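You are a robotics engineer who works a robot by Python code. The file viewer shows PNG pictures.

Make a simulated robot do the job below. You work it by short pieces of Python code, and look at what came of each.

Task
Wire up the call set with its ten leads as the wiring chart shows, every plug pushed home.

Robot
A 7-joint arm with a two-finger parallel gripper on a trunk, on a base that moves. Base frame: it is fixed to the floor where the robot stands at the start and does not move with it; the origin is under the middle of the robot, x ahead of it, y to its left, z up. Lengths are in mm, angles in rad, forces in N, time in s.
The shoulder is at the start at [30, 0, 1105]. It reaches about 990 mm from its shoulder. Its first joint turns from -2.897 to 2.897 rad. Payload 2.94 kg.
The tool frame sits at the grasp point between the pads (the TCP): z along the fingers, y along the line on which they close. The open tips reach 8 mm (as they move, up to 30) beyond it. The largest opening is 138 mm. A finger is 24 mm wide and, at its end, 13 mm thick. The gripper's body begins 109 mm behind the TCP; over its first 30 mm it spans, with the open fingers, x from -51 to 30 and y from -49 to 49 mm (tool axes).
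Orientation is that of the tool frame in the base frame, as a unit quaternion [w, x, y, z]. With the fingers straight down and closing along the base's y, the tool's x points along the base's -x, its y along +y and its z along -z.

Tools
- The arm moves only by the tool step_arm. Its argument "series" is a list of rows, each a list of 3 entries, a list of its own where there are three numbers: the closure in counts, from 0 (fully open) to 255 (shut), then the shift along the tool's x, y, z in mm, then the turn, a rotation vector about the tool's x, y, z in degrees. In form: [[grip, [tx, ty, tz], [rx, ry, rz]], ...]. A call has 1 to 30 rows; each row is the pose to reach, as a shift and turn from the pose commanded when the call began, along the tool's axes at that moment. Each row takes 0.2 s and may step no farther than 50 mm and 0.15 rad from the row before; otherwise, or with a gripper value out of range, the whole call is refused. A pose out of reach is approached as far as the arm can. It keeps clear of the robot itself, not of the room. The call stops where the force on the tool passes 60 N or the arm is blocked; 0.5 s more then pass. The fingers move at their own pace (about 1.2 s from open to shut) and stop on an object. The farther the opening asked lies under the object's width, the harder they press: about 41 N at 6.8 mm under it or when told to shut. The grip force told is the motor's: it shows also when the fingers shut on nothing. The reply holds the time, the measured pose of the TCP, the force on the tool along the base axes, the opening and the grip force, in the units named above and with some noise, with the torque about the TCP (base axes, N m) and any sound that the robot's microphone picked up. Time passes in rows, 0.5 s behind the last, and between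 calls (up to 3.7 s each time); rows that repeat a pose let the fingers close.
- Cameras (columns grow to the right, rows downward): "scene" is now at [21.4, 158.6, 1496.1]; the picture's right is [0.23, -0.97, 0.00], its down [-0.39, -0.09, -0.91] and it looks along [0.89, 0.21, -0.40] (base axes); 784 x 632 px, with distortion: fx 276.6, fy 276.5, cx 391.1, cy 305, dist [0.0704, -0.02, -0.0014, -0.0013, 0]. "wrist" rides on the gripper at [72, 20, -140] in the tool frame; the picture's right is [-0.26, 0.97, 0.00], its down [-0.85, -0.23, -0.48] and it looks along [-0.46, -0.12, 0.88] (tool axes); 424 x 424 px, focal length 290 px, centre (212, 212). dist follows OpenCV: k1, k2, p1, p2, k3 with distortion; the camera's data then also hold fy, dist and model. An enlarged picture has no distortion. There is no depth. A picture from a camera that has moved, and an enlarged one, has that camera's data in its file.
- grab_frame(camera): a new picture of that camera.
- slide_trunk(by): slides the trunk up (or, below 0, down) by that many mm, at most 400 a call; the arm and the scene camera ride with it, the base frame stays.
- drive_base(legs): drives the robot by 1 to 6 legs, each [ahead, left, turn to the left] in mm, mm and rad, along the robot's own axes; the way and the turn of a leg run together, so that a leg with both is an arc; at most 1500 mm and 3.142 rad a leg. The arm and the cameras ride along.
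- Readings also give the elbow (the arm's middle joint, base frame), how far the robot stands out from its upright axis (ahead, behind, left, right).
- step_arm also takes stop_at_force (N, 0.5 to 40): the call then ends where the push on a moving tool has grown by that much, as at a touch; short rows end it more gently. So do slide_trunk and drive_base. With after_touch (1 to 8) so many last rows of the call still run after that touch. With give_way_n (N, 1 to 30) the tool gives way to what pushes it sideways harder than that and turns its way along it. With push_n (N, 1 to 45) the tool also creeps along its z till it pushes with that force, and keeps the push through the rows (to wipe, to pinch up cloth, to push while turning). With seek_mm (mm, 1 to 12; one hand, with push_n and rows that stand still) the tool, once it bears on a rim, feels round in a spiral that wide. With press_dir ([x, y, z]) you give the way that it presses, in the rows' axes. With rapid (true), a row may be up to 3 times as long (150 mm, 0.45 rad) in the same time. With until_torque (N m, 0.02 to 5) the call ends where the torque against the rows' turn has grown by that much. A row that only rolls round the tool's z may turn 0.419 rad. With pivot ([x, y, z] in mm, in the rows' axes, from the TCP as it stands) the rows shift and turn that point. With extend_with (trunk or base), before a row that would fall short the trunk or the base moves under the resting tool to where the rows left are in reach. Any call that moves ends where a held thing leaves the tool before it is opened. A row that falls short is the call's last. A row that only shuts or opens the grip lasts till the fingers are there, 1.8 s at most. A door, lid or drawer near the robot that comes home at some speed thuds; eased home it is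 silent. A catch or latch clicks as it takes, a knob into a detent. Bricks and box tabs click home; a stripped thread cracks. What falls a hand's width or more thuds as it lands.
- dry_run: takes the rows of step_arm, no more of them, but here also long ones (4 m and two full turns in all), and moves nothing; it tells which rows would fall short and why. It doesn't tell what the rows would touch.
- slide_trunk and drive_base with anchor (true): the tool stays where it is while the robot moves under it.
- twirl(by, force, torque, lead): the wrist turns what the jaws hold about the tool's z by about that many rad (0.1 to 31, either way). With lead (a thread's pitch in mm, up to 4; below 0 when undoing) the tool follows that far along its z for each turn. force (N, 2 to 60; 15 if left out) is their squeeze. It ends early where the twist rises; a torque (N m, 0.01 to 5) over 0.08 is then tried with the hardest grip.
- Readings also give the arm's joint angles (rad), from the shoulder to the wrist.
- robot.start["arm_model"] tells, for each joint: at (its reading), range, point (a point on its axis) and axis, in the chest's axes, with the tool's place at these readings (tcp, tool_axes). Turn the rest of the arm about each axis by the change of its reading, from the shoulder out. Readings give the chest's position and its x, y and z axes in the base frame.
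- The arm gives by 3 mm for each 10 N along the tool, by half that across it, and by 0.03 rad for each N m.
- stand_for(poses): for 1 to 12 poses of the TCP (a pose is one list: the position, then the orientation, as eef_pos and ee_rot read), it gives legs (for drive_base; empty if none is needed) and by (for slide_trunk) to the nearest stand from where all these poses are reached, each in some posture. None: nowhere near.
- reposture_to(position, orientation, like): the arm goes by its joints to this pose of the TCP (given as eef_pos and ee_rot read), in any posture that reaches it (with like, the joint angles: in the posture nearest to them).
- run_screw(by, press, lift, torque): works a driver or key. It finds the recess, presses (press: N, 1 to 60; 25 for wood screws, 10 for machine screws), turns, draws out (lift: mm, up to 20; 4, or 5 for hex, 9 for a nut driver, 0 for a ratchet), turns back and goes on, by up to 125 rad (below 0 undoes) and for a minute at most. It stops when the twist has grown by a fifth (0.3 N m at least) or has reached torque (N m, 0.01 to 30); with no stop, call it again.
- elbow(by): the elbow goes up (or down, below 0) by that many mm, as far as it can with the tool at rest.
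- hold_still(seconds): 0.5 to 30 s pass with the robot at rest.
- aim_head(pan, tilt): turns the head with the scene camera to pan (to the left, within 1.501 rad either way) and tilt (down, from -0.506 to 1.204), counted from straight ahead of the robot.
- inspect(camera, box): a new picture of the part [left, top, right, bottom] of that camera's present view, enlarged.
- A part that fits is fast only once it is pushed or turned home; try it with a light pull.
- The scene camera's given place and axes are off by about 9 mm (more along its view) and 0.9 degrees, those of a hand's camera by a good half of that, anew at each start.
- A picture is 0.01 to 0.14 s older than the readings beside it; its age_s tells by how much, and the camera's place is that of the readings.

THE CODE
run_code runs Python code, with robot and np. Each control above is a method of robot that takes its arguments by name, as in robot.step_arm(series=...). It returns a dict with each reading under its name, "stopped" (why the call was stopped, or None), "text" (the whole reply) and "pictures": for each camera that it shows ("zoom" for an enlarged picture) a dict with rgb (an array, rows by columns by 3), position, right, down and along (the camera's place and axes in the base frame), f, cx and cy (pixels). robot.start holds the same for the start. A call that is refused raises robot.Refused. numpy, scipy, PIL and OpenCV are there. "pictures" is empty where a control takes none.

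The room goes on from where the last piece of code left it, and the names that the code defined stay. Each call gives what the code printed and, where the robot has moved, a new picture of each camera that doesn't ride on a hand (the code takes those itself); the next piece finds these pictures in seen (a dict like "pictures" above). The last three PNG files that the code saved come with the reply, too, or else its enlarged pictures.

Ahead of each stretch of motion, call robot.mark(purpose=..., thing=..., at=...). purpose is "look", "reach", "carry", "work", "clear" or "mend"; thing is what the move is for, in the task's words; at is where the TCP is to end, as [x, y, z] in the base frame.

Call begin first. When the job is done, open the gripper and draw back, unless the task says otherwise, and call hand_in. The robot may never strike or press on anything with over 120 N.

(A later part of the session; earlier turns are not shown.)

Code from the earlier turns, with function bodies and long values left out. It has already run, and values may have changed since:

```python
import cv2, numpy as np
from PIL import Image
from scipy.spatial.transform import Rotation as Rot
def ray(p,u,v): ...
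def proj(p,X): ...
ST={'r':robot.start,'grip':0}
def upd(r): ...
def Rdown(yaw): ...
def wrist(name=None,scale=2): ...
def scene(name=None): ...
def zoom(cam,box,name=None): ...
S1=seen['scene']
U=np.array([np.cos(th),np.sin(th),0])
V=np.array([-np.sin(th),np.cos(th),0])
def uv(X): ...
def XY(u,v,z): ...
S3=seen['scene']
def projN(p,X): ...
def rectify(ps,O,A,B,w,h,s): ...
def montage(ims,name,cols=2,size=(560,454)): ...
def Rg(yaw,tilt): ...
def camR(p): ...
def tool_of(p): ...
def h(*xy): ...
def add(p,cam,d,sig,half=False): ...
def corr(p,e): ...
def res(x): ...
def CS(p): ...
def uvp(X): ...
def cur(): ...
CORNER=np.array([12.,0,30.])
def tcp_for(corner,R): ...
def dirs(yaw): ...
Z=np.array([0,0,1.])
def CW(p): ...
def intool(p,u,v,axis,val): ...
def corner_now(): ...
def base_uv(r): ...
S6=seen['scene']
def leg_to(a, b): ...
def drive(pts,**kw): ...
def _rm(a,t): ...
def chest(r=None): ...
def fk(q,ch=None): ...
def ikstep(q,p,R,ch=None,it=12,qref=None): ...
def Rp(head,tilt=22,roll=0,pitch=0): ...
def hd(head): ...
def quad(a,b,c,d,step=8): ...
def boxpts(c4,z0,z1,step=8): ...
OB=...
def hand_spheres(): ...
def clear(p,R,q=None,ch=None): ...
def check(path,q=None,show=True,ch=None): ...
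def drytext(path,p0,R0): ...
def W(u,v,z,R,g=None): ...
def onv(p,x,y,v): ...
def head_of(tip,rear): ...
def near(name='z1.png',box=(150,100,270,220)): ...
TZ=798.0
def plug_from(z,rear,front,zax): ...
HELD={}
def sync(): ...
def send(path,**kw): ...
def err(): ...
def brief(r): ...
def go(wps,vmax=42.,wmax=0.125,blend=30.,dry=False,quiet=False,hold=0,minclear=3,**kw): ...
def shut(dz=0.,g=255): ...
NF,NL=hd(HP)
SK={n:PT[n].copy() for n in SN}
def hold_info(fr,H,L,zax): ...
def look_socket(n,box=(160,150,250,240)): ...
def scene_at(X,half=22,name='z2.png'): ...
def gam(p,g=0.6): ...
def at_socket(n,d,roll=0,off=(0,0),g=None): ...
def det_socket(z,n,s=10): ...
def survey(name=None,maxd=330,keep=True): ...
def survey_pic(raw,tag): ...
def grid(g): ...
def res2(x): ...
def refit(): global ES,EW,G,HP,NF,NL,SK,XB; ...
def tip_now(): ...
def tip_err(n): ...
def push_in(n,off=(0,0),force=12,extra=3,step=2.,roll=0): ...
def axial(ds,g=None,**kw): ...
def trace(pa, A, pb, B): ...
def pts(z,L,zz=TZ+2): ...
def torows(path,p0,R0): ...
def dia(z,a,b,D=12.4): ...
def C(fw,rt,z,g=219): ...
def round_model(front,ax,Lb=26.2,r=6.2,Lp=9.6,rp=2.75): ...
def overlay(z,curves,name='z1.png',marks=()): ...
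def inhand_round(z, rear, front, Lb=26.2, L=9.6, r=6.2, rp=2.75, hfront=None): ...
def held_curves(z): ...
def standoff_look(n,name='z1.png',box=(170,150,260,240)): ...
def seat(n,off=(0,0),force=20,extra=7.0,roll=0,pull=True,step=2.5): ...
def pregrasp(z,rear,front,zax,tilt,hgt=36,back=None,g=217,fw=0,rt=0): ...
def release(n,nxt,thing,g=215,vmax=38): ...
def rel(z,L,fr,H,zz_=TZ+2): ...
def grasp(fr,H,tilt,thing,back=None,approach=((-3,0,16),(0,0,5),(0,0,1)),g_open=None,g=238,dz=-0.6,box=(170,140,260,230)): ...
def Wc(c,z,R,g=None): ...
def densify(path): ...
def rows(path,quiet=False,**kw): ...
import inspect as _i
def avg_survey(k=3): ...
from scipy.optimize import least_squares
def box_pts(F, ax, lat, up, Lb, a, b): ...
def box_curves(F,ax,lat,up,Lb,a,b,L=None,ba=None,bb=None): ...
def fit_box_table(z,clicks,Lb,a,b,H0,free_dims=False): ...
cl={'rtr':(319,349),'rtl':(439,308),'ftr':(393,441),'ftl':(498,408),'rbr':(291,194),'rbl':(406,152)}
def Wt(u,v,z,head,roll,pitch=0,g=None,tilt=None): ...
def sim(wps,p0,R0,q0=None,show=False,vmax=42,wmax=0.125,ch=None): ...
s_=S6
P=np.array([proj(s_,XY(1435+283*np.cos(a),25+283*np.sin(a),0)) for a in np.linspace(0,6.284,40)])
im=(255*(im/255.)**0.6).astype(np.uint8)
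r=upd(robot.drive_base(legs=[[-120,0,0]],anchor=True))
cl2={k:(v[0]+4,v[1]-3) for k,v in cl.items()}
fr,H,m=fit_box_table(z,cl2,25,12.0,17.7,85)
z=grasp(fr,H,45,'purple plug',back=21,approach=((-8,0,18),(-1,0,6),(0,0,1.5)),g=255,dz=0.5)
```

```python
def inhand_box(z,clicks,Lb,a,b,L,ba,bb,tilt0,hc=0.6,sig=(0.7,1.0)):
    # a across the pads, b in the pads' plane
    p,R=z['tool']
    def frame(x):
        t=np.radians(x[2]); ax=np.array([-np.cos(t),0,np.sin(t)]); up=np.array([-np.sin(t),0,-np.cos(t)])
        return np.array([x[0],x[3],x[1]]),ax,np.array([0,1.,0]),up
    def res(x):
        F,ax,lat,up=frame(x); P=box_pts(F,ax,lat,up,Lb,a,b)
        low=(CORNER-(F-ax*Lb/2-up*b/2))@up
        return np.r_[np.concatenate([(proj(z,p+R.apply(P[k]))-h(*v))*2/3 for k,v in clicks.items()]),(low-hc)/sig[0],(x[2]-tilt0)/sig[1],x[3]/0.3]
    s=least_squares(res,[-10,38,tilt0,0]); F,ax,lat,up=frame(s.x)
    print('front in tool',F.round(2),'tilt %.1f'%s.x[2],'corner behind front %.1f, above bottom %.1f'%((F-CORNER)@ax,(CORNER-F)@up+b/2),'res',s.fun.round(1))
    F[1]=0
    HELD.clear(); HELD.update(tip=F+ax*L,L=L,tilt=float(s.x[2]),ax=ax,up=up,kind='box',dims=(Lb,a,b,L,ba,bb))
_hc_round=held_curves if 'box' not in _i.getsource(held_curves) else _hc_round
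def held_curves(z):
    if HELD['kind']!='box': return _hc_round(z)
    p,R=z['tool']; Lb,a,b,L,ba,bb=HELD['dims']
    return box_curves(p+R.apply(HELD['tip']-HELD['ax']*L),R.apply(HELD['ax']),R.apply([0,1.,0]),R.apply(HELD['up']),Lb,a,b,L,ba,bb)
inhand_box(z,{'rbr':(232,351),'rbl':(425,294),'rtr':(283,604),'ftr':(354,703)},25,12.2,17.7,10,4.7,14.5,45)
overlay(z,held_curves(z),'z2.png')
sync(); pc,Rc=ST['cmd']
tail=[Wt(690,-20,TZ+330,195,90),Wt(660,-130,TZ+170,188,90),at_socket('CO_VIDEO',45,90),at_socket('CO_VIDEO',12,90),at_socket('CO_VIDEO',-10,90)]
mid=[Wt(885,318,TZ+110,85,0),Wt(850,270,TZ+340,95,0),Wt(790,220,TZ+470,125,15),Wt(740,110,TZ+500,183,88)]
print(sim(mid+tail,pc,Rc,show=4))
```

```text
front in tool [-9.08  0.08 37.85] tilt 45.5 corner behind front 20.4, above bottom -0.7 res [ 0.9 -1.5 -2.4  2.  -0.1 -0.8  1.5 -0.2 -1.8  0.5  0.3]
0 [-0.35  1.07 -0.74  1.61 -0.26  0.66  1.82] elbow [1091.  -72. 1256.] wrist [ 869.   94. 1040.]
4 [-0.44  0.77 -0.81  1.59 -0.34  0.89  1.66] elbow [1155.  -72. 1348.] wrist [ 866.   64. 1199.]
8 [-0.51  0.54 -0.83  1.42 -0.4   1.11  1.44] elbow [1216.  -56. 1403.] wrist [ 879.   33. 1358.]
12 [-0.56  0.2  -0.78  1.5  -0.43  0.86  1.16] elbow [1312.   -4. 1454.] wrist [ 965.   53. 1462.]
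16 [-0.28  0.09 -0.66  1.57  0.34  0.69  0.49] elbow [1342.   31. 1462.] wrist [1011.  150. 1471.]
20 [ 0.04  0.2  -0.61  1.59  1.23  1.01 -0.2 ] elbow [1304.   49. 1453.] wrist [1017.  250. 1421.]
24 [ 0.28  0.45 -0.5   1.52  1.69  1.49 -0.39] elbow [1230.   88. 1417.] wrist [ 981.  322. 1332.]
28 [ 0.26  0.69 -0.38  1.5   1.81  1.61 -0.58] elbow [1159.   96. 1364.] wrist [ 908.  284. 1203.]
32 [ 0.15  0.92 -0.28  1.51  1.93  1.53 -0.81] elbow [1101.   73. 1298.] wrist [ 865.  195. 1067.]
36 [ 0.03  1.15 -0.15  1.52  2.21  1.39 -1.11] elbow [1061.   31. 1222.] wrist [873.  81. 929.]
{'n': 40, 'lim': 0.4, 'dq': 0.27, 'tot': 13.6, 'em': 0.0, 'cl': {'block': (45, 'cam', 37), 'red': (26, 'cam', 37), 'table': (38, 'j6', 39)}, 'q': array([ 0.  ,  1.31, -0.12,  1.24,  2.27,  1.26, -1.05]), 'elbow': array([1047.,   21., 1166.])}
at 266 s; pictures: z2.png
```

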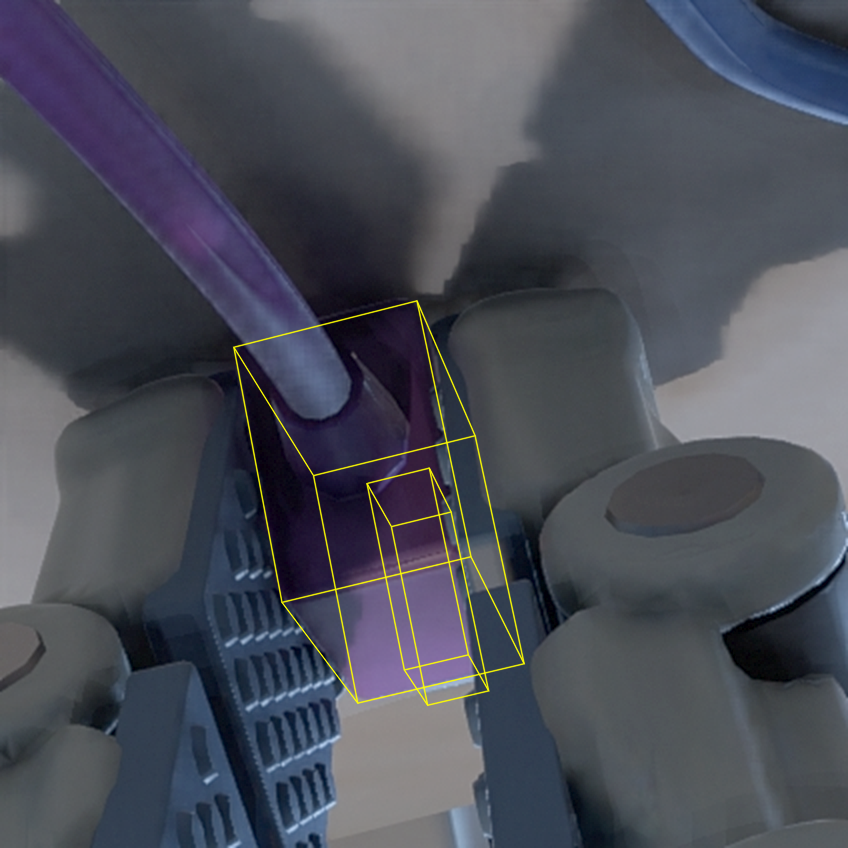

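```python
mid=[Wt(885,318,TZ+110,85,0),Wt(865,280,TZ+340,92,0),Wt(825,240,TZ+480,112,5)]
print(sim(mid+[Wt(780,200,TZ+500,140,25),Wt(740,110,TZ+500,183,88)]+tail,pc,Rc))
robot.mark(purpose='carry',thing='purple lead, lifted clear on its way to COMPUTER VIDEO',at=list(mid[-1][0]))
go(mid,vmax=32); z=zoom('scene',(420,150,640,370),'z1.png'); wrist('w1.png');
```

```text
{'n': 42, 'lim': 0.35, 'dq': 0.29, 'tot': 14.1, 'em': 0.0, 'cl': {'block': (44, 'cam', 39), 'red': (26, 'cam', 39), 'table': (38, 'j6', 40)}, 'q': array([-0.05,  1.32, -0.2 ,  1.24,  2.33,  1.29, -1.01]), 'elbow': array([1047.,    7., 1164.])}
rows 17 clear {'table': (36, 'finger', 0)} limit margin 0.85 ikerr 0.000 q end [-0.55  0.33 -0.81  1.29 -0.44  1.16  1.17] elbow [1275.   -27.3 1438.9]
t 269.5 F uvz [ 0.1  0.3 -0.4] T [0.0, 0.0, 0.02] open 12.4 gf 41.2 J [-0.565, 0.325, -0.822, 1.29, -0.429, 1.166, 1.169] stopped None
at 270 s; pictures: scene, z1.png, w1.png
```

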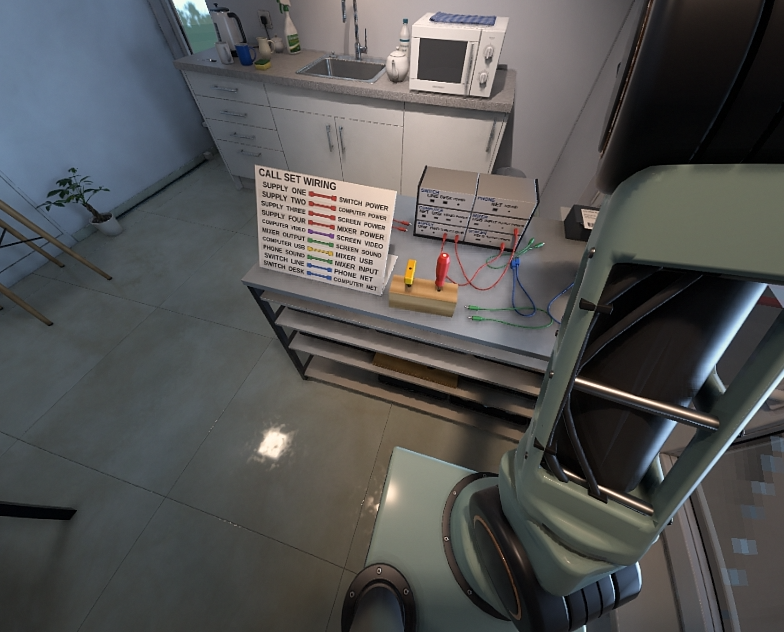

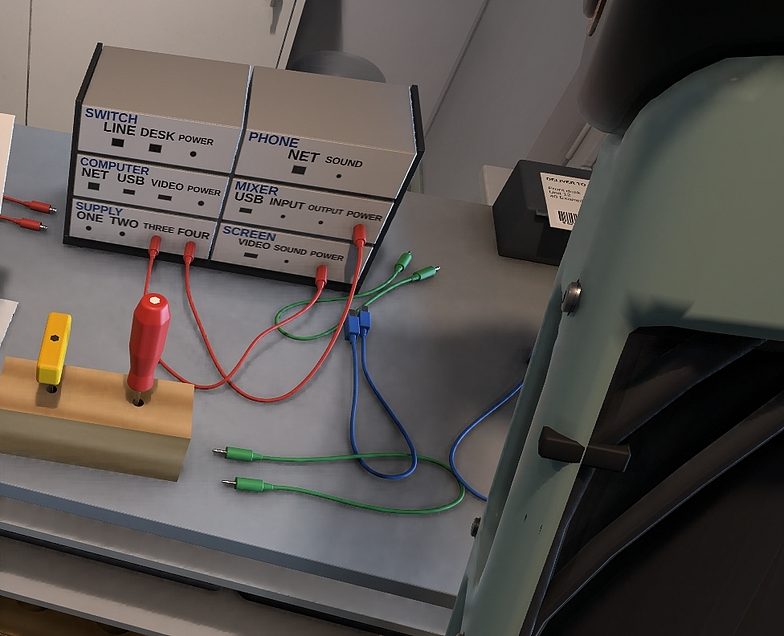

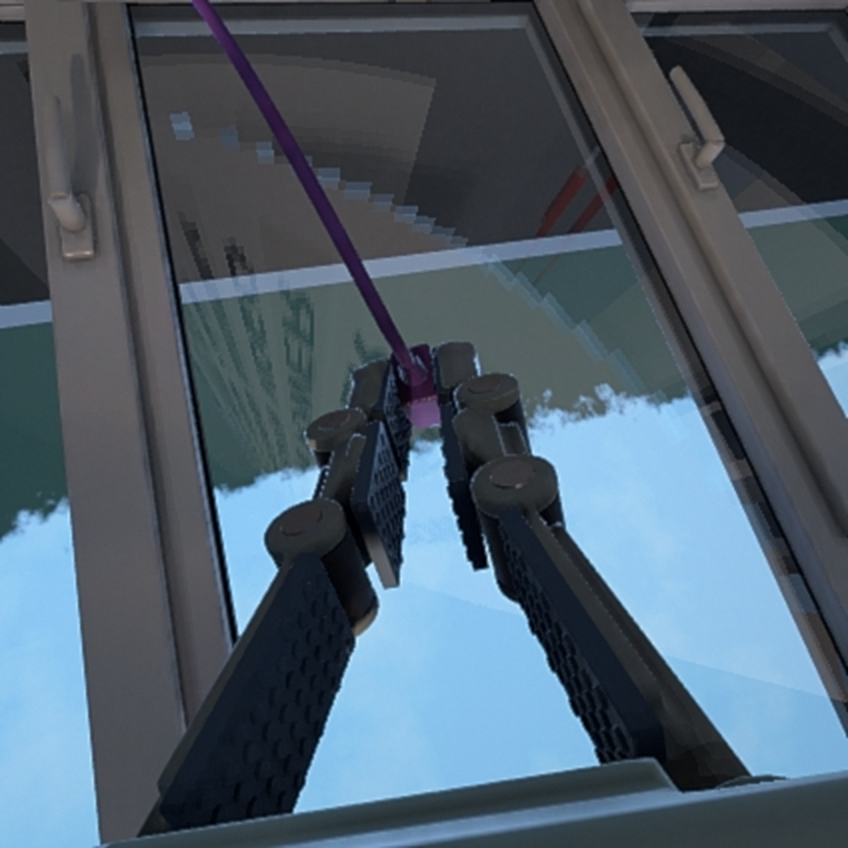

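```python
zs=CS(z)
def topview(zs,u0=560,u1=1000,v0=-300,v1=430,name='t1.png',s=1.4,zz=TZ+2):
    im=rectify(zs if isinstance(zs,list) else [zs],XY(u0,v0,zz),V,U,v1-v0,u1-u0,s).copy()
    for u in range(int(np.ceil(u0/50)*50),u1,50):
        y=int((u-u0)*s); cv2.line(im,(0,y),(im.shape[1],y),(90,90,90),1); cv2.putText(im,str(u),(2,y-2),0,0.4,(255,255,0),1)
    for v in range(int(np.ceil(v0/50)*50),v1,50):
        x=int((v-v0)*s); cv2.line(im,(x,0),(x,im.shape[0]),(90,90,90),1); cv2.putText(im,str(v),(x+2,12),0,0.4,(255,255,0),1)
    Image.fromarray(im).save(name)
topview(zs)
```

```text
at 270 s; pictures: t1.png
```

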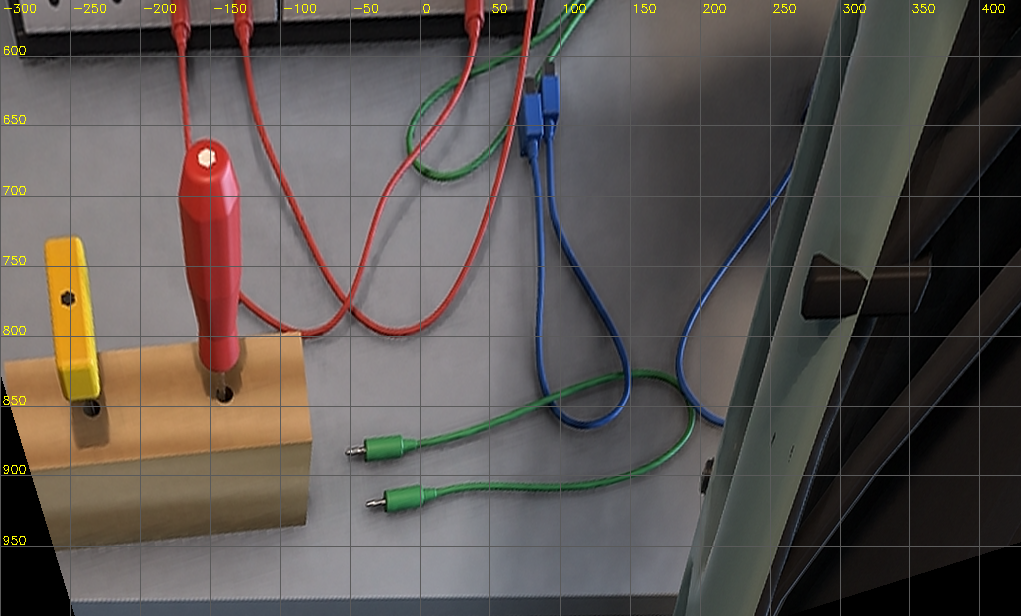

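```python
w=CW(wrist())
for px in [(68,210),(52,130),(708,150),(680,75),(420,20)]:
    o,d=ray(w,*h(*px)); print(px,[uvp(o+d*((vv-o@V)/(d@V))).round().tolist() for vv in (450,500,550,600)])
print(uvp(OB['window'].min(0)),uvp(OB['window'].max(0)), (OB['window']@V).min())
for nm,s_,px in [('S1',S1,(254,352)),('S3',S3,(254,835-632)),('S3b',S3,(185,1025-632))]:
    o,d=ray(s_,*px); print(nm,[uvp(o+d*((vv-o@V)/(d@V))).round().tolist() for vv in (450,500,550,600)])
```

```text
(68, 210) [[990.0, 450.0, 991.0], [1004.0, 500.0, 946.0], [1017.0, 550.0, 901.0], [1030.0, 600.0, 856.0]]
(52, 130) [[996.0, 450.0, 911.0], [1010.0, 500.0, 856.0], [1024.0, 550.0, 800.0], [1037.0, 600.0, 745.0]]
(708, 150) [[386.0, 450.0, 982.0], [323.0, 500.0, 936.0], [259.0, 550.0, 889.0], [196.0, 600.0, 843.0]]
(680, 75) [[369.0, 450.0, 875.0], [303.0, 500.0, 815.0], [238.0, 550.0, 756.0], [173.0, 600.0, 696.0]]
(420, 20) [[649.0, 450.0, 787.0], [619.0, 500.0, 716.0], [589.0, 550.0, 645.0], [559.0, 600.0, 574.0]]
[300. 450. 700.] [1500.  450. 1700.] 449.9999999999998
S1 [[814.0, 450.0, 1039.0], [934.0, 500.0, 965.0], [1054.0, 550.0, 891.0], [1174.0, 600.0, 817.0]]
S3 [[798.0, 450.0, 1008.0], [920.0, 500.0, 936.0], [1042.0, 550.0, 864.0], [1164.0, 600.0, 791.0]]
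S3b [[258.0, 450.0, 1010.0], [291.0, 500.0, 938.0], [324.0, 550.0, 866.0], [358.0, 600.0, 793.0]]
at 274 s; pictures: none, as the robot has not moved
```

```python
pc,Rc=ST['cmd']
mid=[Wt(785,200,TZ+505,140,25),Wt(760,120,TZ+505,180,75),Wt(780,50,TZ+495,203,90)]
tail=[Wt(730,-20,TZ+370,205,90),Wt(660,-130,TZ+170,192,90),at_socket('CO_VIDEO',45,90),at_socket('CO_VIDEO',12,90),at_socket('CO_VIDEO',-10,90)]
print(sim(mid+tail,pc,Rc,show=5))
robot.mark(purpose='carry',thing='purple plug, turned level for COMPUTER VIDEO',at=list(mid[-1][0]))
go(mid,vmax=30,wmax=0.11); z=zoom('scene',(420,150,640,370),'z1.png'); wrist('w1.png');
```

```text
0 [-0.57  0.29 -0.81  1.33 -0.43  1.11  1.16] elbow [1287.  -21. 1444.] wrist [ 943.   33. 1491.]
5 [-0.46  0.01 -0.77  1.58  0.07  0.67  0.57] elbow [1366.   36. 1465.] wrist [1028.  130. 1492.]
10 [-0.12  0.2  -0.83  1.59  1.28  1.11 -0.34] elbow [1306.   39. 1454.] wrist [1032.  258. 1434.]
15 [ 0.2   0.53 -0.65  1.44  1.72  1.73 -0.42] elbow [1205.   84. 1403.] wrist [ 968.  335. 1335.]
20 [ 0.19  0.8  -0.5   1.34  1.81  1.87 -0.5 ] elbow [1129.   88. 1334.] wrist [ 873.  290. 1203.]
25 [ 0.03  1.03 -0.4   1.46  2.02  1.62 -0.81] elbow [1079.   41. 1265.] wrist [ 851.  173. 1031.]
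30 [-0.08  1.29 -0.24  1.33  2.36  1.35 -1.04] elbow [1050.   -3. 1174.] wrist [840.  53. 897.]
{'n': 32, 'lim': 0.08, 'dq': 0.29, 'tot': 12.3, 'em': 0.0, 'cl': {'block': (44, 'cam', 29), 'red': (26, 'cam', 29), 'table': (37, 'j6', 31)}, 'q': array([-0.07,  1.32, -0.24,  1.25,  2.36,  1.31, -1.  ]), 'elbow': array([1047.,   -1., 1163.])}
rows 22 clear {'window': (61, 'j6', 19)} limit margin 0.07 ikerr 0.000 q end [ 0.27  0.67 -0.54  1.3   1.79  1.94 -0.34] elbow [1167.8  103.6 1369.9]
t 279.5 F uvz [ 0.7  0.2 -0.5] T [-0.03, -0.02, 0.03] open 12.4 gf 41.2 J [0.349, 0.639, -0.407, 1.312, 1.717, 1.895, -0.342] stopped None
at 280 s; pictures: scene, z1.png, w1.png
```

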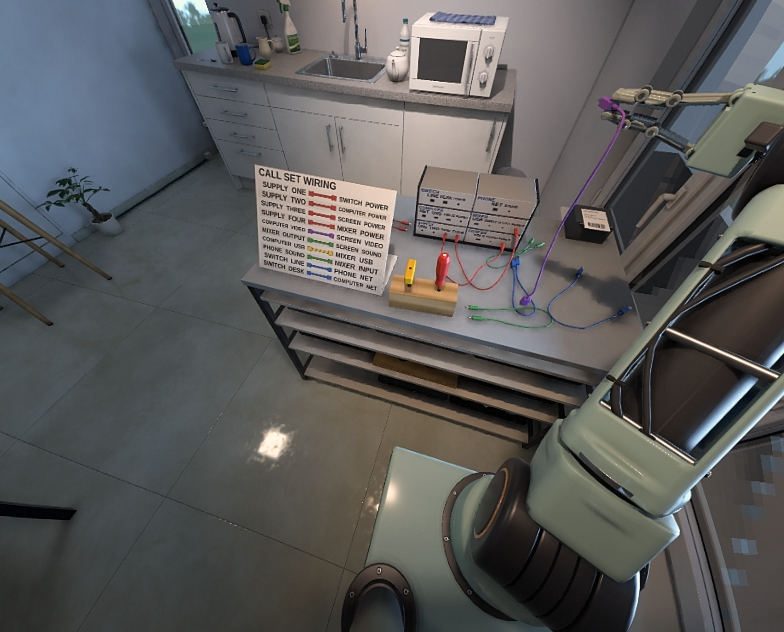

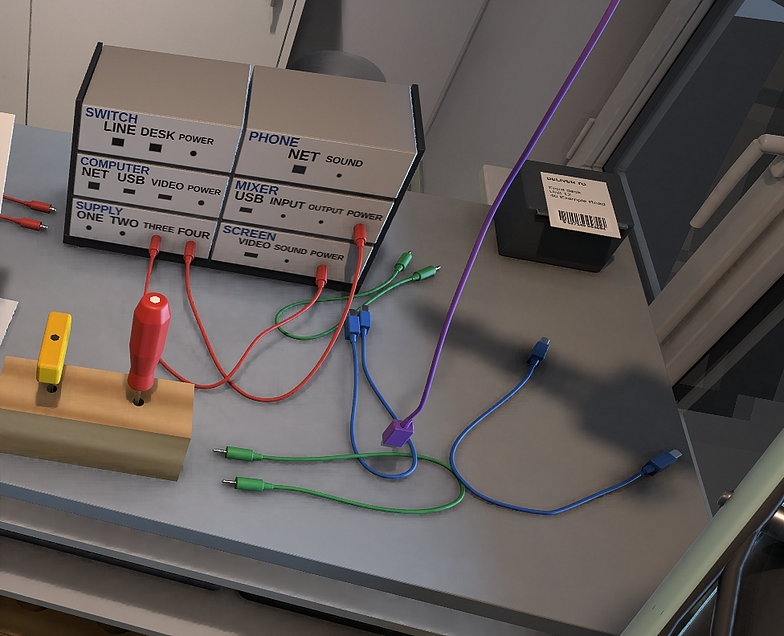

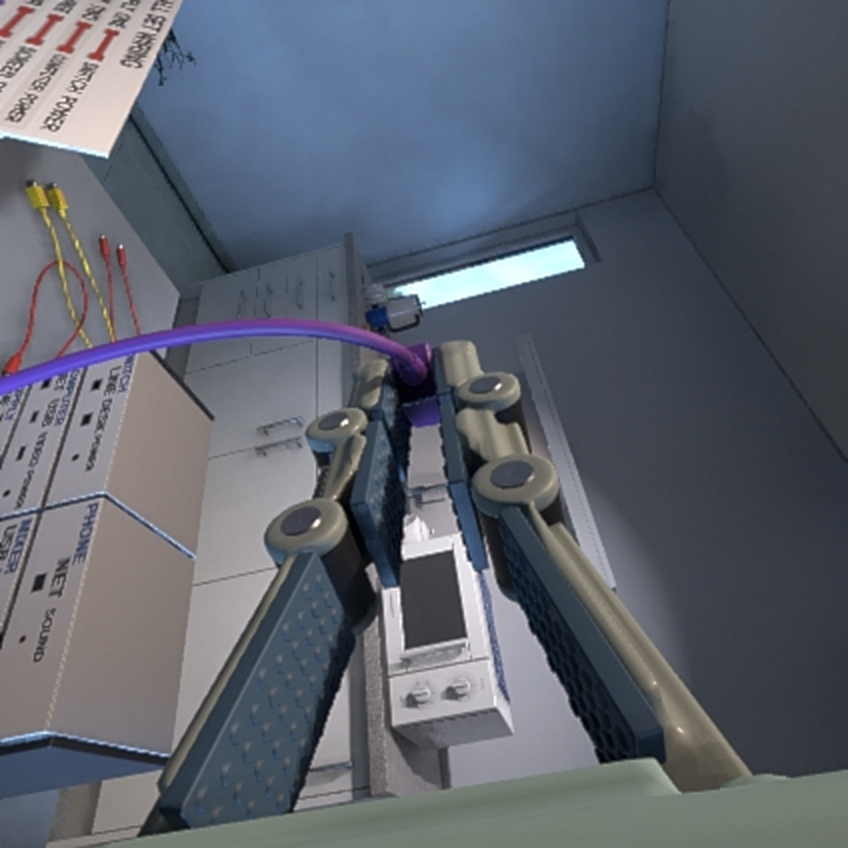

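```python
z1_=zoom('scene',(505,280,545,320),'z1.png'); z2_=zoom('scene',(480,80,660,330),'z2.png')
zs=CS(z1_); print(uvp(tip_now()))
o,d=ray(zs,392,330)
for hh in (0,20,40,60): print(hh,uvp(o+d*((TZ+hh-o[2])/d[2])))
```

```text
[ 782.6   50.6 1294.3]
0 [803.6 120.4 798. ]
20 [823.  113.2 818. ]
40 [842.3 106.  838. ]
60 [861.7  98.7 858. ]
at 282 s; pictures: z1.png, z2.png
```

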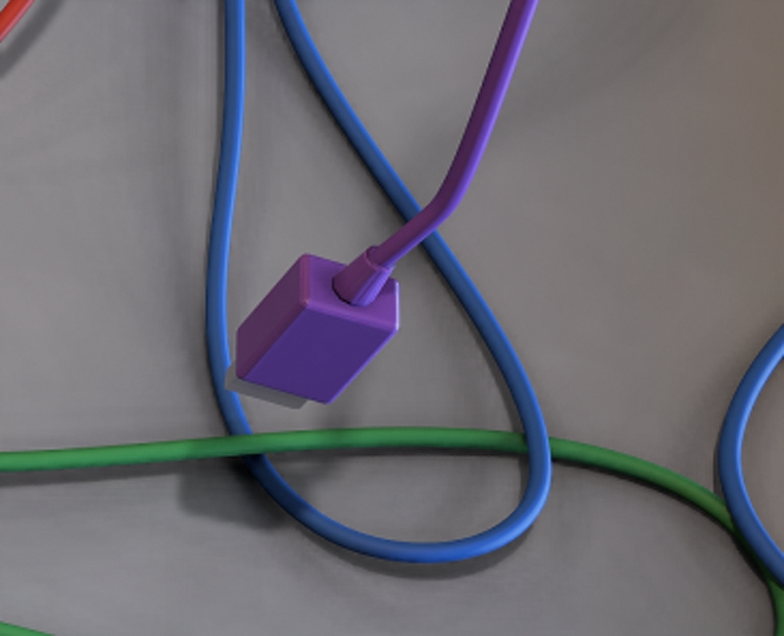

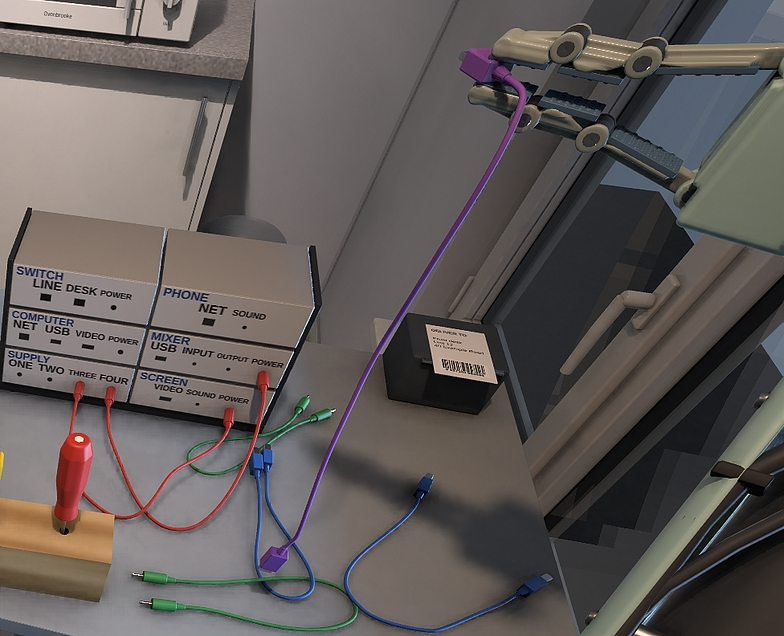

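```python
def fit_box_free(obs,Lb,a,b,F0,ax0,up0,prior=None):
    # obs: list of (camera, {corner: px}); a along lat (=up x ax), b along up
    ax0=ax0/np.linalg.norm(ax0); up0=up0-ax0*(up0@ax0); up0/=np.linalg.norm(up0)
    def mk(x):
        Rr=Rot.from_rotvec(x[3:6]); ax=Rr.apply(ax0); up=Rr.apply(up0); return x[:3],ax,np.cross(up,ax),up,Lb,a,b
    def res(x):
        P=box_pts(*mk(x)); r=np.concatenate([proj(c,P[k])-np.array(v) for c,cl in obs for k,v in cl.items()])
        return np.r_[r,prior(mk(x))] if prior else r
    s=least_squares(res,np.r_[F0,0,0,0]); m=mk(s.x); T3=lambda d:np.round([d@U,d@V,d[2]],2)
    print('front',uvp(m[0]),'ax',T3(m[1]),'up',T3(m[3]),'rms %.1f'%np.sqrt(np.mean(s.fun**2))); return m
# top = the wide face toward the camera; plug points down, so its left is the picture's right
cB={'rtr':(300,306),'rtl':(400,330),'ftr':(235,378),'ftl':(329,405),'rbr':(305,252),'rbl':(400,278),'fbr':(237,325)}
mB=fit_box_free([(zs,cB)],25,17.7,12.2,XY(850,100,TZ+40),-Z,U)
```

```text
front [878.9  78.6 860.6] ax [-0.08 -0.12 -0.99] up [ 1.    0.04 -0.09] rms 1.0
at 282 s; pictures: none, as the robot has not moved
```

```python
pc,Rc=ST['cmd']
for H1 in (203,208):
    lay=[Wt(845,100,TZ+480,H1,90),Wt(850,104,TZ+445,H1,90),Wt(800,30,TZ+400,H1+3,90),Wt(722,-50,TZ+305,H1+3,90),Wt(655,-122,TZ+200,200,90),at_socket('CO_VIDEO',26,90,off=(-8,25)),at_socket('CO_VIDEO',13,90)]
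    print(sim(lay,pc,Rc,show=3,vmax=30))
```

```text
0 [ 0.36  0.63 -0.42  1.32  1.7   1.91 -0.36] elbow [1182.  118. 1374.] wrist [ 927.  346. 1290.]
3 [ 0.45  0.61 -0.43  1.45  1.61  2.01 -0.49] elbow [1197.  136. 1380.] wrist [ 981.  386. 1261.]
6 [ 0.37  0.68 -0.39  1.48  1.62  1.94 -0.58] elbow [1171.  125. 1362.] wrist [ 942.  345. 1212.]
9 [ 0.29  0.79 -0.34  1.44  1.67  1.84 -0.63] elbow [1138.  111. 1334.] wrist [ 891.  293. 1162.]
12 [ 0.23  0.93 -0.29  1.34  1.74  1.74 -0.67] elbow [1104.   98. 1292.] wrist [ 845.  246. 1105.]
15 [ 0.16  1.05 -0.25  1.29  1.83  1.61 -0.74] elbow [1079.   79. 1252.] wrist [ 821.  194. 1042.]
18 [ 0.09  1.15 -0.19  1.32  1.99  1.45 -0.88] elbow [1063.   55. 1221.] wrist [823. 131. 975.]
21 [ 0.02  1.22 -0.1   1.4   2.26  1.3  -1.12] elbow [1054.   27. 1193.] wrist [852.  57. 907.]
{'n': 23, 'lim': 0.0, 'dq': 0.13, 'tot': 4.7, 'em': 0.01, 'cl': {'window': (11, 'j6', 3), 'table': (40, 'j6', 22), 'block': (51, 'cam', 22), 'red': (38, 'cam', 21)}, 'q': array([ 0.02,  1.26, -0.1 ,  1.36,  2.27,  1.29, -1.11]), 'elbow': array([1051.,   26., 1181.])}
0 [ 0.37  0.65 -0.41  1.3   1.7   1.92 -0.35] elbow [1179.  121. 1371.] wrist [ 923.  348. 1290.]
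3 [ 0.56  0.66 -0.26  1.33  1.54  2.01 -0.45] elbow [1194.  160. 1366.] wrist [ 955.  397. 1261.]
6 [ 0.48  0.73 -0.23  1.35  1.53  1.95 -0.53] elbow [1168.  151. 1348.] wrist [ 916.  355. 1212.]
9 [ 0.39  0.84 -0.19  1.3   1.56  1.84 -0.58] elbow [1134.  137. 1317.] wrist [ 865.  302. 1162.]
12 [ 0.32  0.99 -0.15  1.19  1.61  1.74 -0.6 ] elbow [1099.  124. 1273.] wrist [ 819.  255. 1104.]
15 [ 0.24  1.07 -0.12  1.23  1.71  1.57 -0.72] elbow [1080.  102. 1246.] wrist [ 811.  198. 1042.]
18 [ 0.17  1.14 -0.06  1.32  1.9   1.38 -0.91] elbow [1067.   77. 1223.] wrist [824. 131. 975.]
21 [ 0.1   1.22  0.03  1.4   2.18  1.23 -1.17] elbow [1055.   52. 1194.] wrist [852.  57. 907.]
{'n': 23, 'lim': 0.0, 'dq': 0.13, 'tot': 4.9, 'em': 0.027, 'cl': {'window': (2, 'j6', 3), 'table': (41, 'j6', 22), 'block': (51, 'cam', 22), 'red': (38, 'cam', 21)}, 'q': array([ 0.1 ,  1.25,  0.03,  1.36,  2.18,  1.23, -1.17]), 'elbow': array([1052.,   50., 1182.])}
at 282 s; pictures: none, as the robot has not moved
```

```python
lay=[Wt(838,102,TZ+482,198,90),Wt(843,108,TZ+447,198,90),Wt(796,34,TZ+402,203,90),Wt(722,-50,TZ+305,207,90)]
print(sim(lay,pc,Rc,vmax=22))
robot.mark(purpose='carry',thing='purple lead, laid out toward COMPUTER VIDEO',at=list(lay[-1][0]))
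go(lay,vmax=22,blend=20); z=zoom('scene',(440,230,600,390),'z1.png'); z2_=zoom('scene',(505,300,565,360),'z2.png')
```

```text
{'n': 18, 'lim': 0.05, 'dq': 0.06, 'tot': 2.3, 'em': 0.0, 'cl': {'window': (20, 'j6', 4)}, 'q': array([ 0.21,  0.95, -0.32,  1.3 ,  1.75,  1.76, -0.65]), 'elbow': array([1098.,   95., 1284.])}
rows 18 clear {'window': (18, 'j6', 4)} limit margin 0.05 ikerr 0.000 q end [ 0.21  0.95 -0.32  1.3   1.75  1.76 -0.65] elbow [1098.4   94.7 1284.5]
t 286.3 F uvz [0.1 0.5 0.3] T [0.0, 0.0, -0.01] open 12.4 gf 41.1 J [0.389, 0.922, -0.016, 1.326, 1.564, 1.618, -0.679] stopped None
at 286 s; pictures: scene, z1.png, z2.png
```

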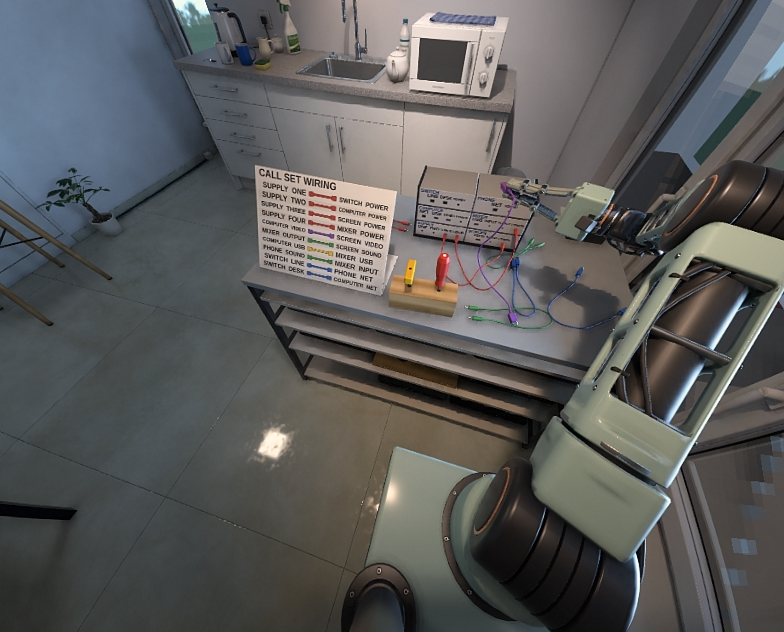

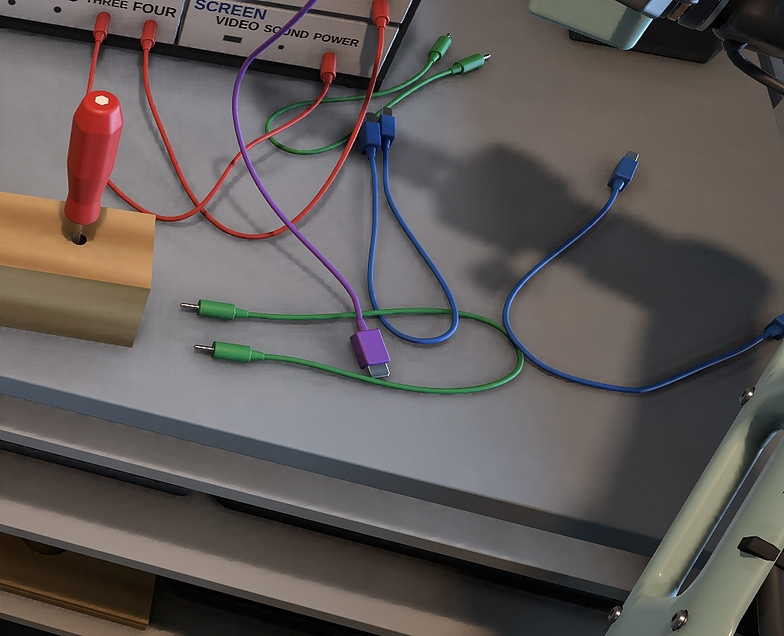

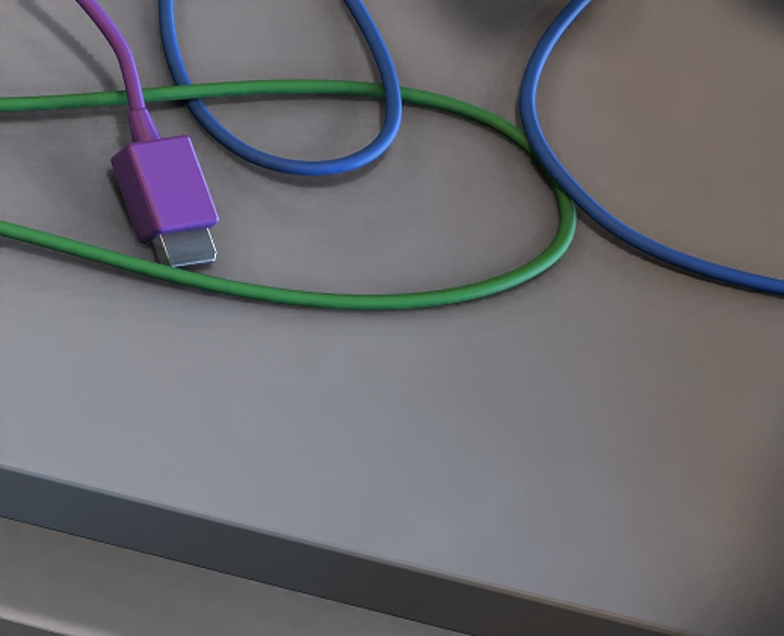

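```python
pc,Rc=ST['cmd']
lay=[Wt(655,-122,TZ+200,200,90),at_socket('CO_VIDEO',24,90,off=(-6,22)),at_socket('CO_VIDEO',12,90)]
print(sim(lay+[at_socket('CO_VIDEO',-12,90)],pc,Rc,vmax=25))
robot.mark(purpose='carry',thing='purple plug to COMPUTER VIDEO',at=list(lay[-1][0]))
go(lay,vmax=25,blend=20,hold=2); z,m=standoff_look('CO_VIDEO'); wrist('w1.png'); z2_=zoom('scene',(420,190,600,370),'z2.png')
```

```text
{'n': 13, 'lim': 0.41, 'dq': 0.11, 'tot': 2.9, 'em': 0.0, 'cl': {'table': (40, 'j6', 12), 'red': (42, 'cam', 9)}, 'q': array([ 0.16,  1.31,  0.15,  1.24,  2.09,  1.12, -1.15]), 'elbow': array([1048.,   71., 1166.])}
rows 14 clear {'stack': (47, 'finger', 11), 'block': (51, 'cam', 11), 'red': (39, 'cam', 10), 'table': (42, 'j6', 11)} limit margin 0.41 ikerr 0.000 q end [ 0.18  1.27  0.15  1.36  2.11  1.16 -1.22] elbow [1051.1   75.6 1181.3]
t 289.1 F uvz [ 0.9 -0.7 -0.2] T [0.02, 0.0, -0.02] open 12.4 gf 40.8 J [0.169, 1.258, 0.141, 1.368, 2.119, 1.168, -1.213] stopped None
   >> mean force: [-0.52, -0.75, -0.09]
   SW_LINE left 0.70 up 0.45 size 13.3 9.2
   SW_DESK left 0.50 up 0.30 size 13.3 9.3
   SW_POWER left 0.45 up 0.25 size 7.1 6.9
   CO_NET left 0.95 up 0.40 size 13.4 9.3
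   MI_USB left 0.45 up 0.20 size 13.6 6.0
   ONE left 1.00 up 0.30 size 7.0 6.8
   TWO left 0.80 up 0.30 size 7.0 6.8
socket offset left,up [0.69 0.31] tip [-12.31   2.05   2.94]
at 289 s; pictures: scene, z1.png, w1.png, z2.png
```

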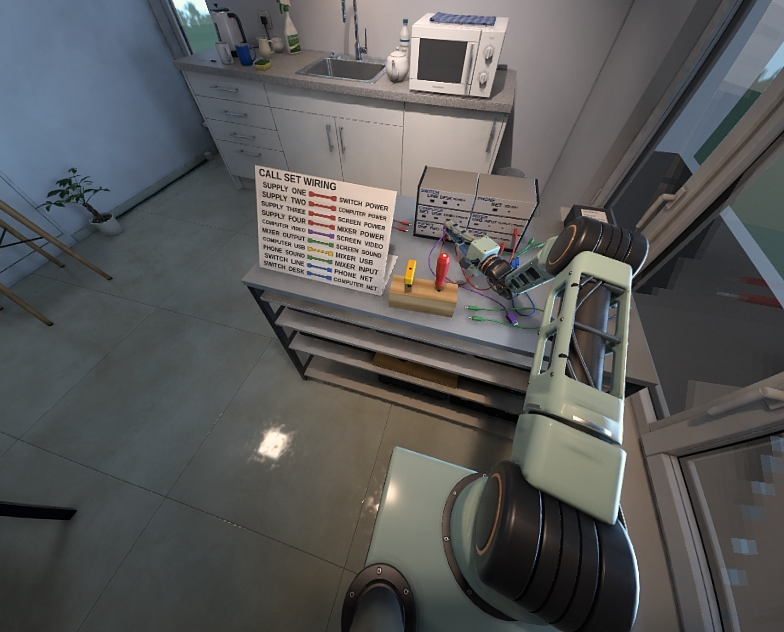

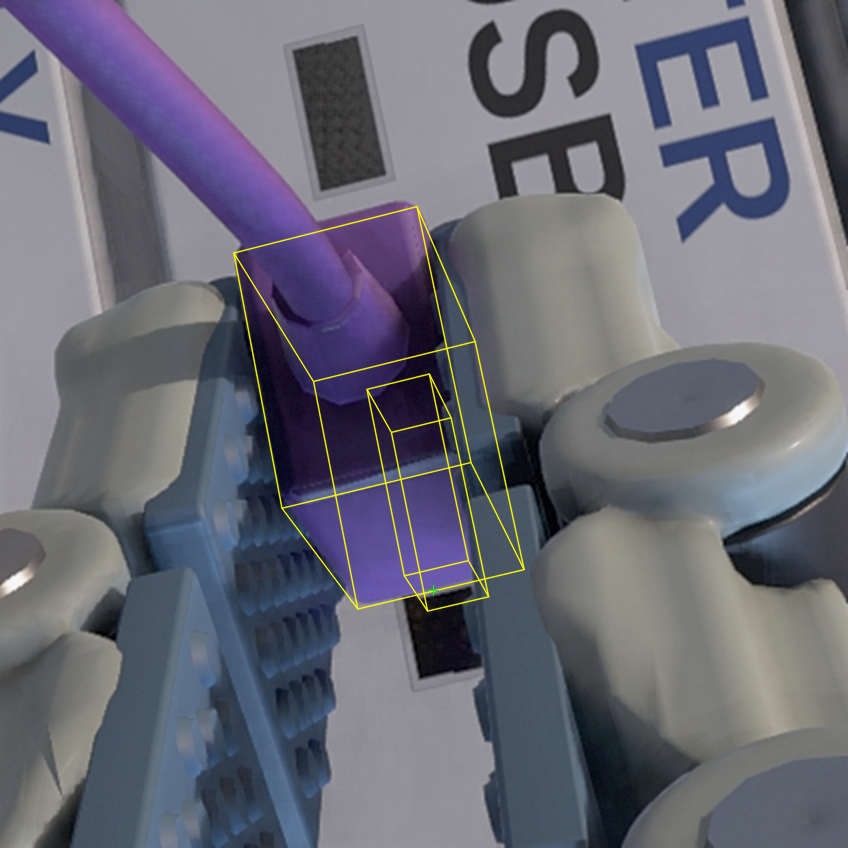

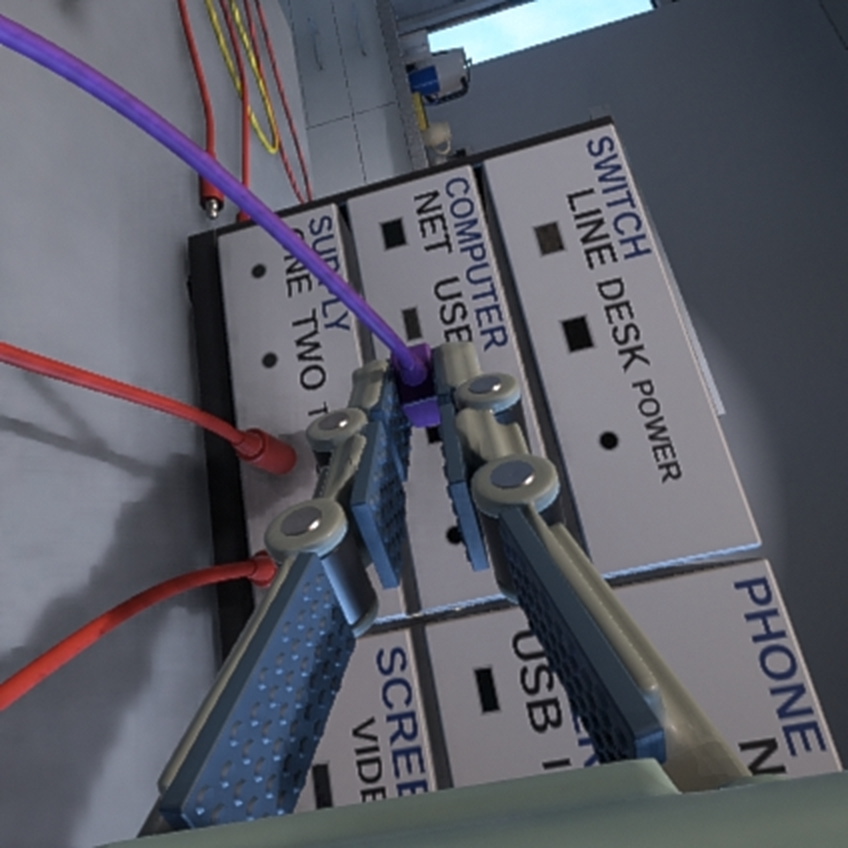

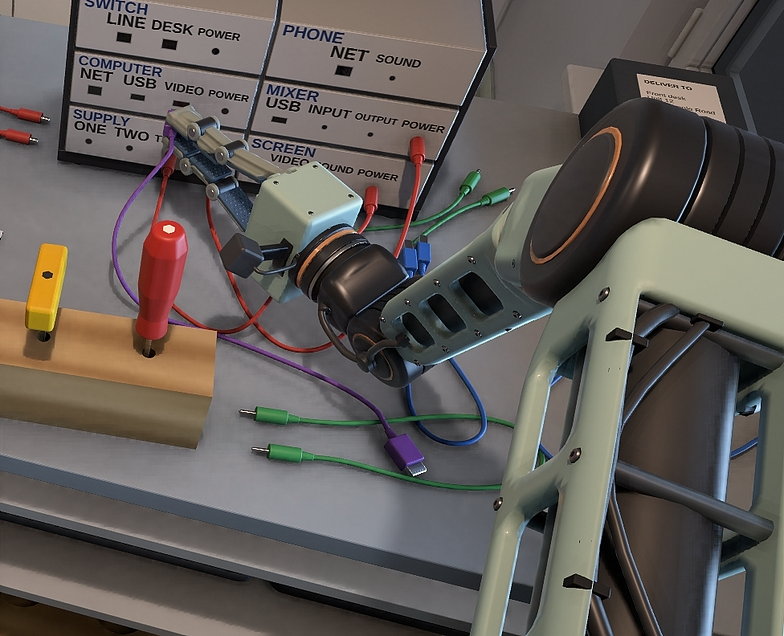

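```python
print(err())
ok=seat('CO_VIDEO',off=m,roll=90)
z=CW(zoom('wrist',(170,150,260,240))); overlay(z,held_curves(z),'z1.png',marks=[SK['CO_VIDEO']]); zoom('scene',(430,210,480,260),'z2.png');
```

```text
(array([ 0.4, -2. ,  2.8]), array([-0.18,  0.  , -0.05]))
t 291.5 F uvz [11.   2.7  1.4] T [-0.05, 0.08, 0.19] open 12.4 gf 41.1 J [0.157, 1.318, 0.134, 1.225, 2.079, 1.133, -1.129] stopped None
   >> heard: snap
pushed: tip [11.21  0.91  0.09] SNAP
t 292.6 F uvz [-6.9 -2.7 -0.1] T [0.02, 0.01, -0.01] open 12.4 gf 40.7 J [0.159, 1.304, 0.141, 1.253, 2.098, 1.129, -1.154] stopped None
pulled: tip [11.64  0.2   1.06] force along 7.0
at 293 s; pictures: scene, z1.png, z2.png
```

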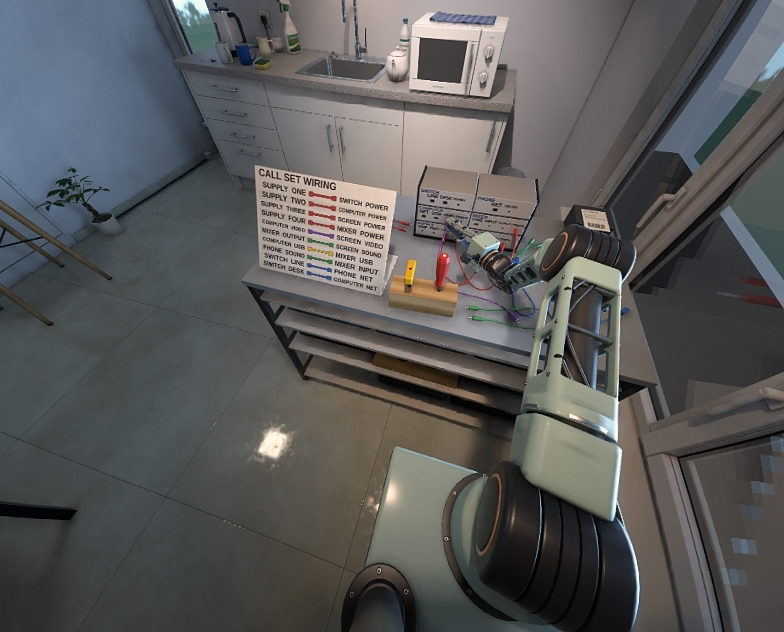

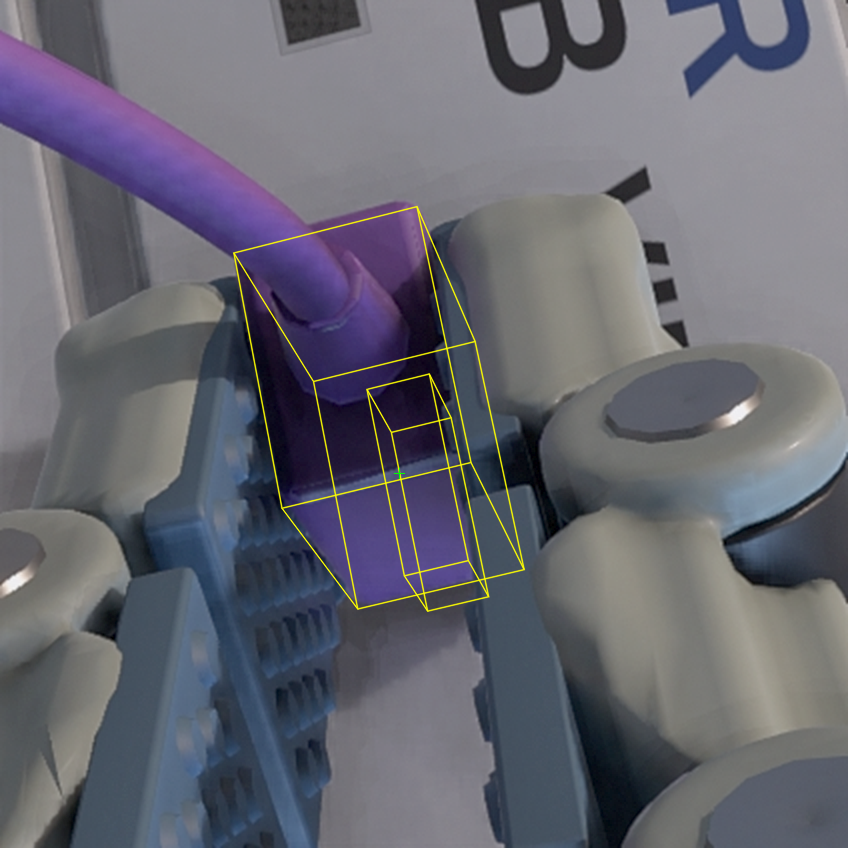

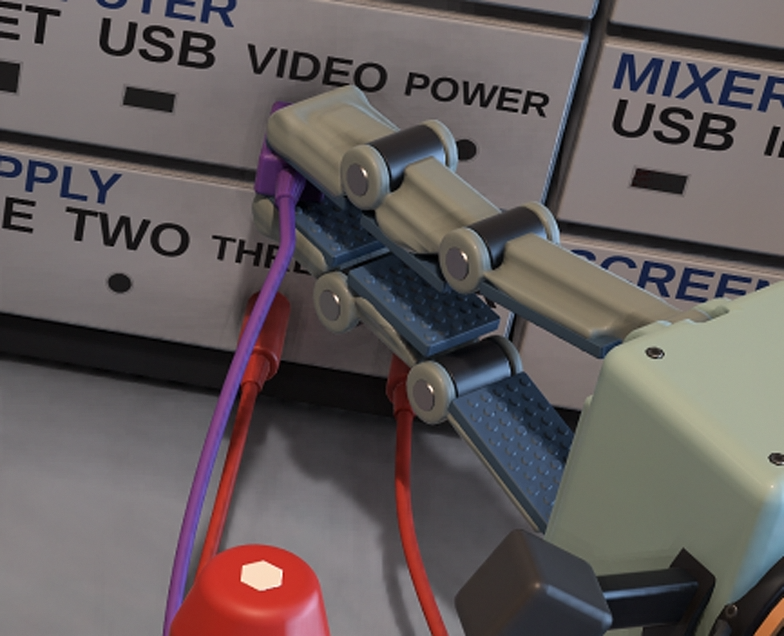

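```python
z=zoom('scene',(490,295,540,345),'z1.png'); zs=CS(z)
pc,Rc=ST['cmd']; ax=-Rc.apply([0,0,1]); p1=pc+ax*22-NF*4
nxt=[(pc+ax*60-NF*2+Z*12,Rc,212),W(720,-70,TZ+200,Rp(170,35,60),205),W(800,20,TZ+210,Rp(115,22,15),200),W(868,76,TZ+110,Rp(50,22,0),200),W(868,76,TZ+45,Rp(30,22),200)]
print(sim(nxt,p1,Rc,show=4,vmax=45))
```

```text
0 [ 0.22  1.23  0.12  1.42  2.07  1.21 -1.2 ] elbow [1056.   90. 1192.] wrist [857.  86. 902.]
4 [ 0.18  0.73 -0.05  1.78  1.91  0.94 -1.18] elbow [1140.   68. 1351.] wrist [ 911.  119. 1089.]
8 [ 0.    0.43 -0.14  1.91  1.57  0.42 -0.67] elbow [1221.   27. 1418.] wrist [ 947.   64. 1201.]
12 [-0.68  0.47 -0.81  1.79  0.5   0.5   0.74] elbow [1245.  -73. 1414.] wrist [ 932.  -10. 1266.]
16 [-0.82  0.72 -1.06  1.6   0.38  0.88  1.23] elbow [1215. -140. 1364.] wrist [ 889.  -49. 1267.]
20 [-0.72  0.92 -1.09  1.44  0.46  1.17  1.6 ] elbow [1164. -152. 1309.] wrist [ 841.  -38. 1230.]
24 [-0.56  1.09 -1.07  1.28  0.58  1.42  1.95] elbow [1113. -129. 1255.] wrist [ 796.    3. 1178.]
{'n': 28, 'lim': 0.54, 'dq': 0.45, 'tot': 13.2, 'em': 0.0, 'cl': {'block': (51, 'cam', 0), 'red': (55, 'cam', 0), 'table': (47, 'j6', 0)}, 'q': array([-0.48,  1.2 , -1.05,  1.21,  0.69,  1.47,  2.18]), 'elbow': array([1090., -114., 1219.])}
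at 293 s; pictures: z1.png
```

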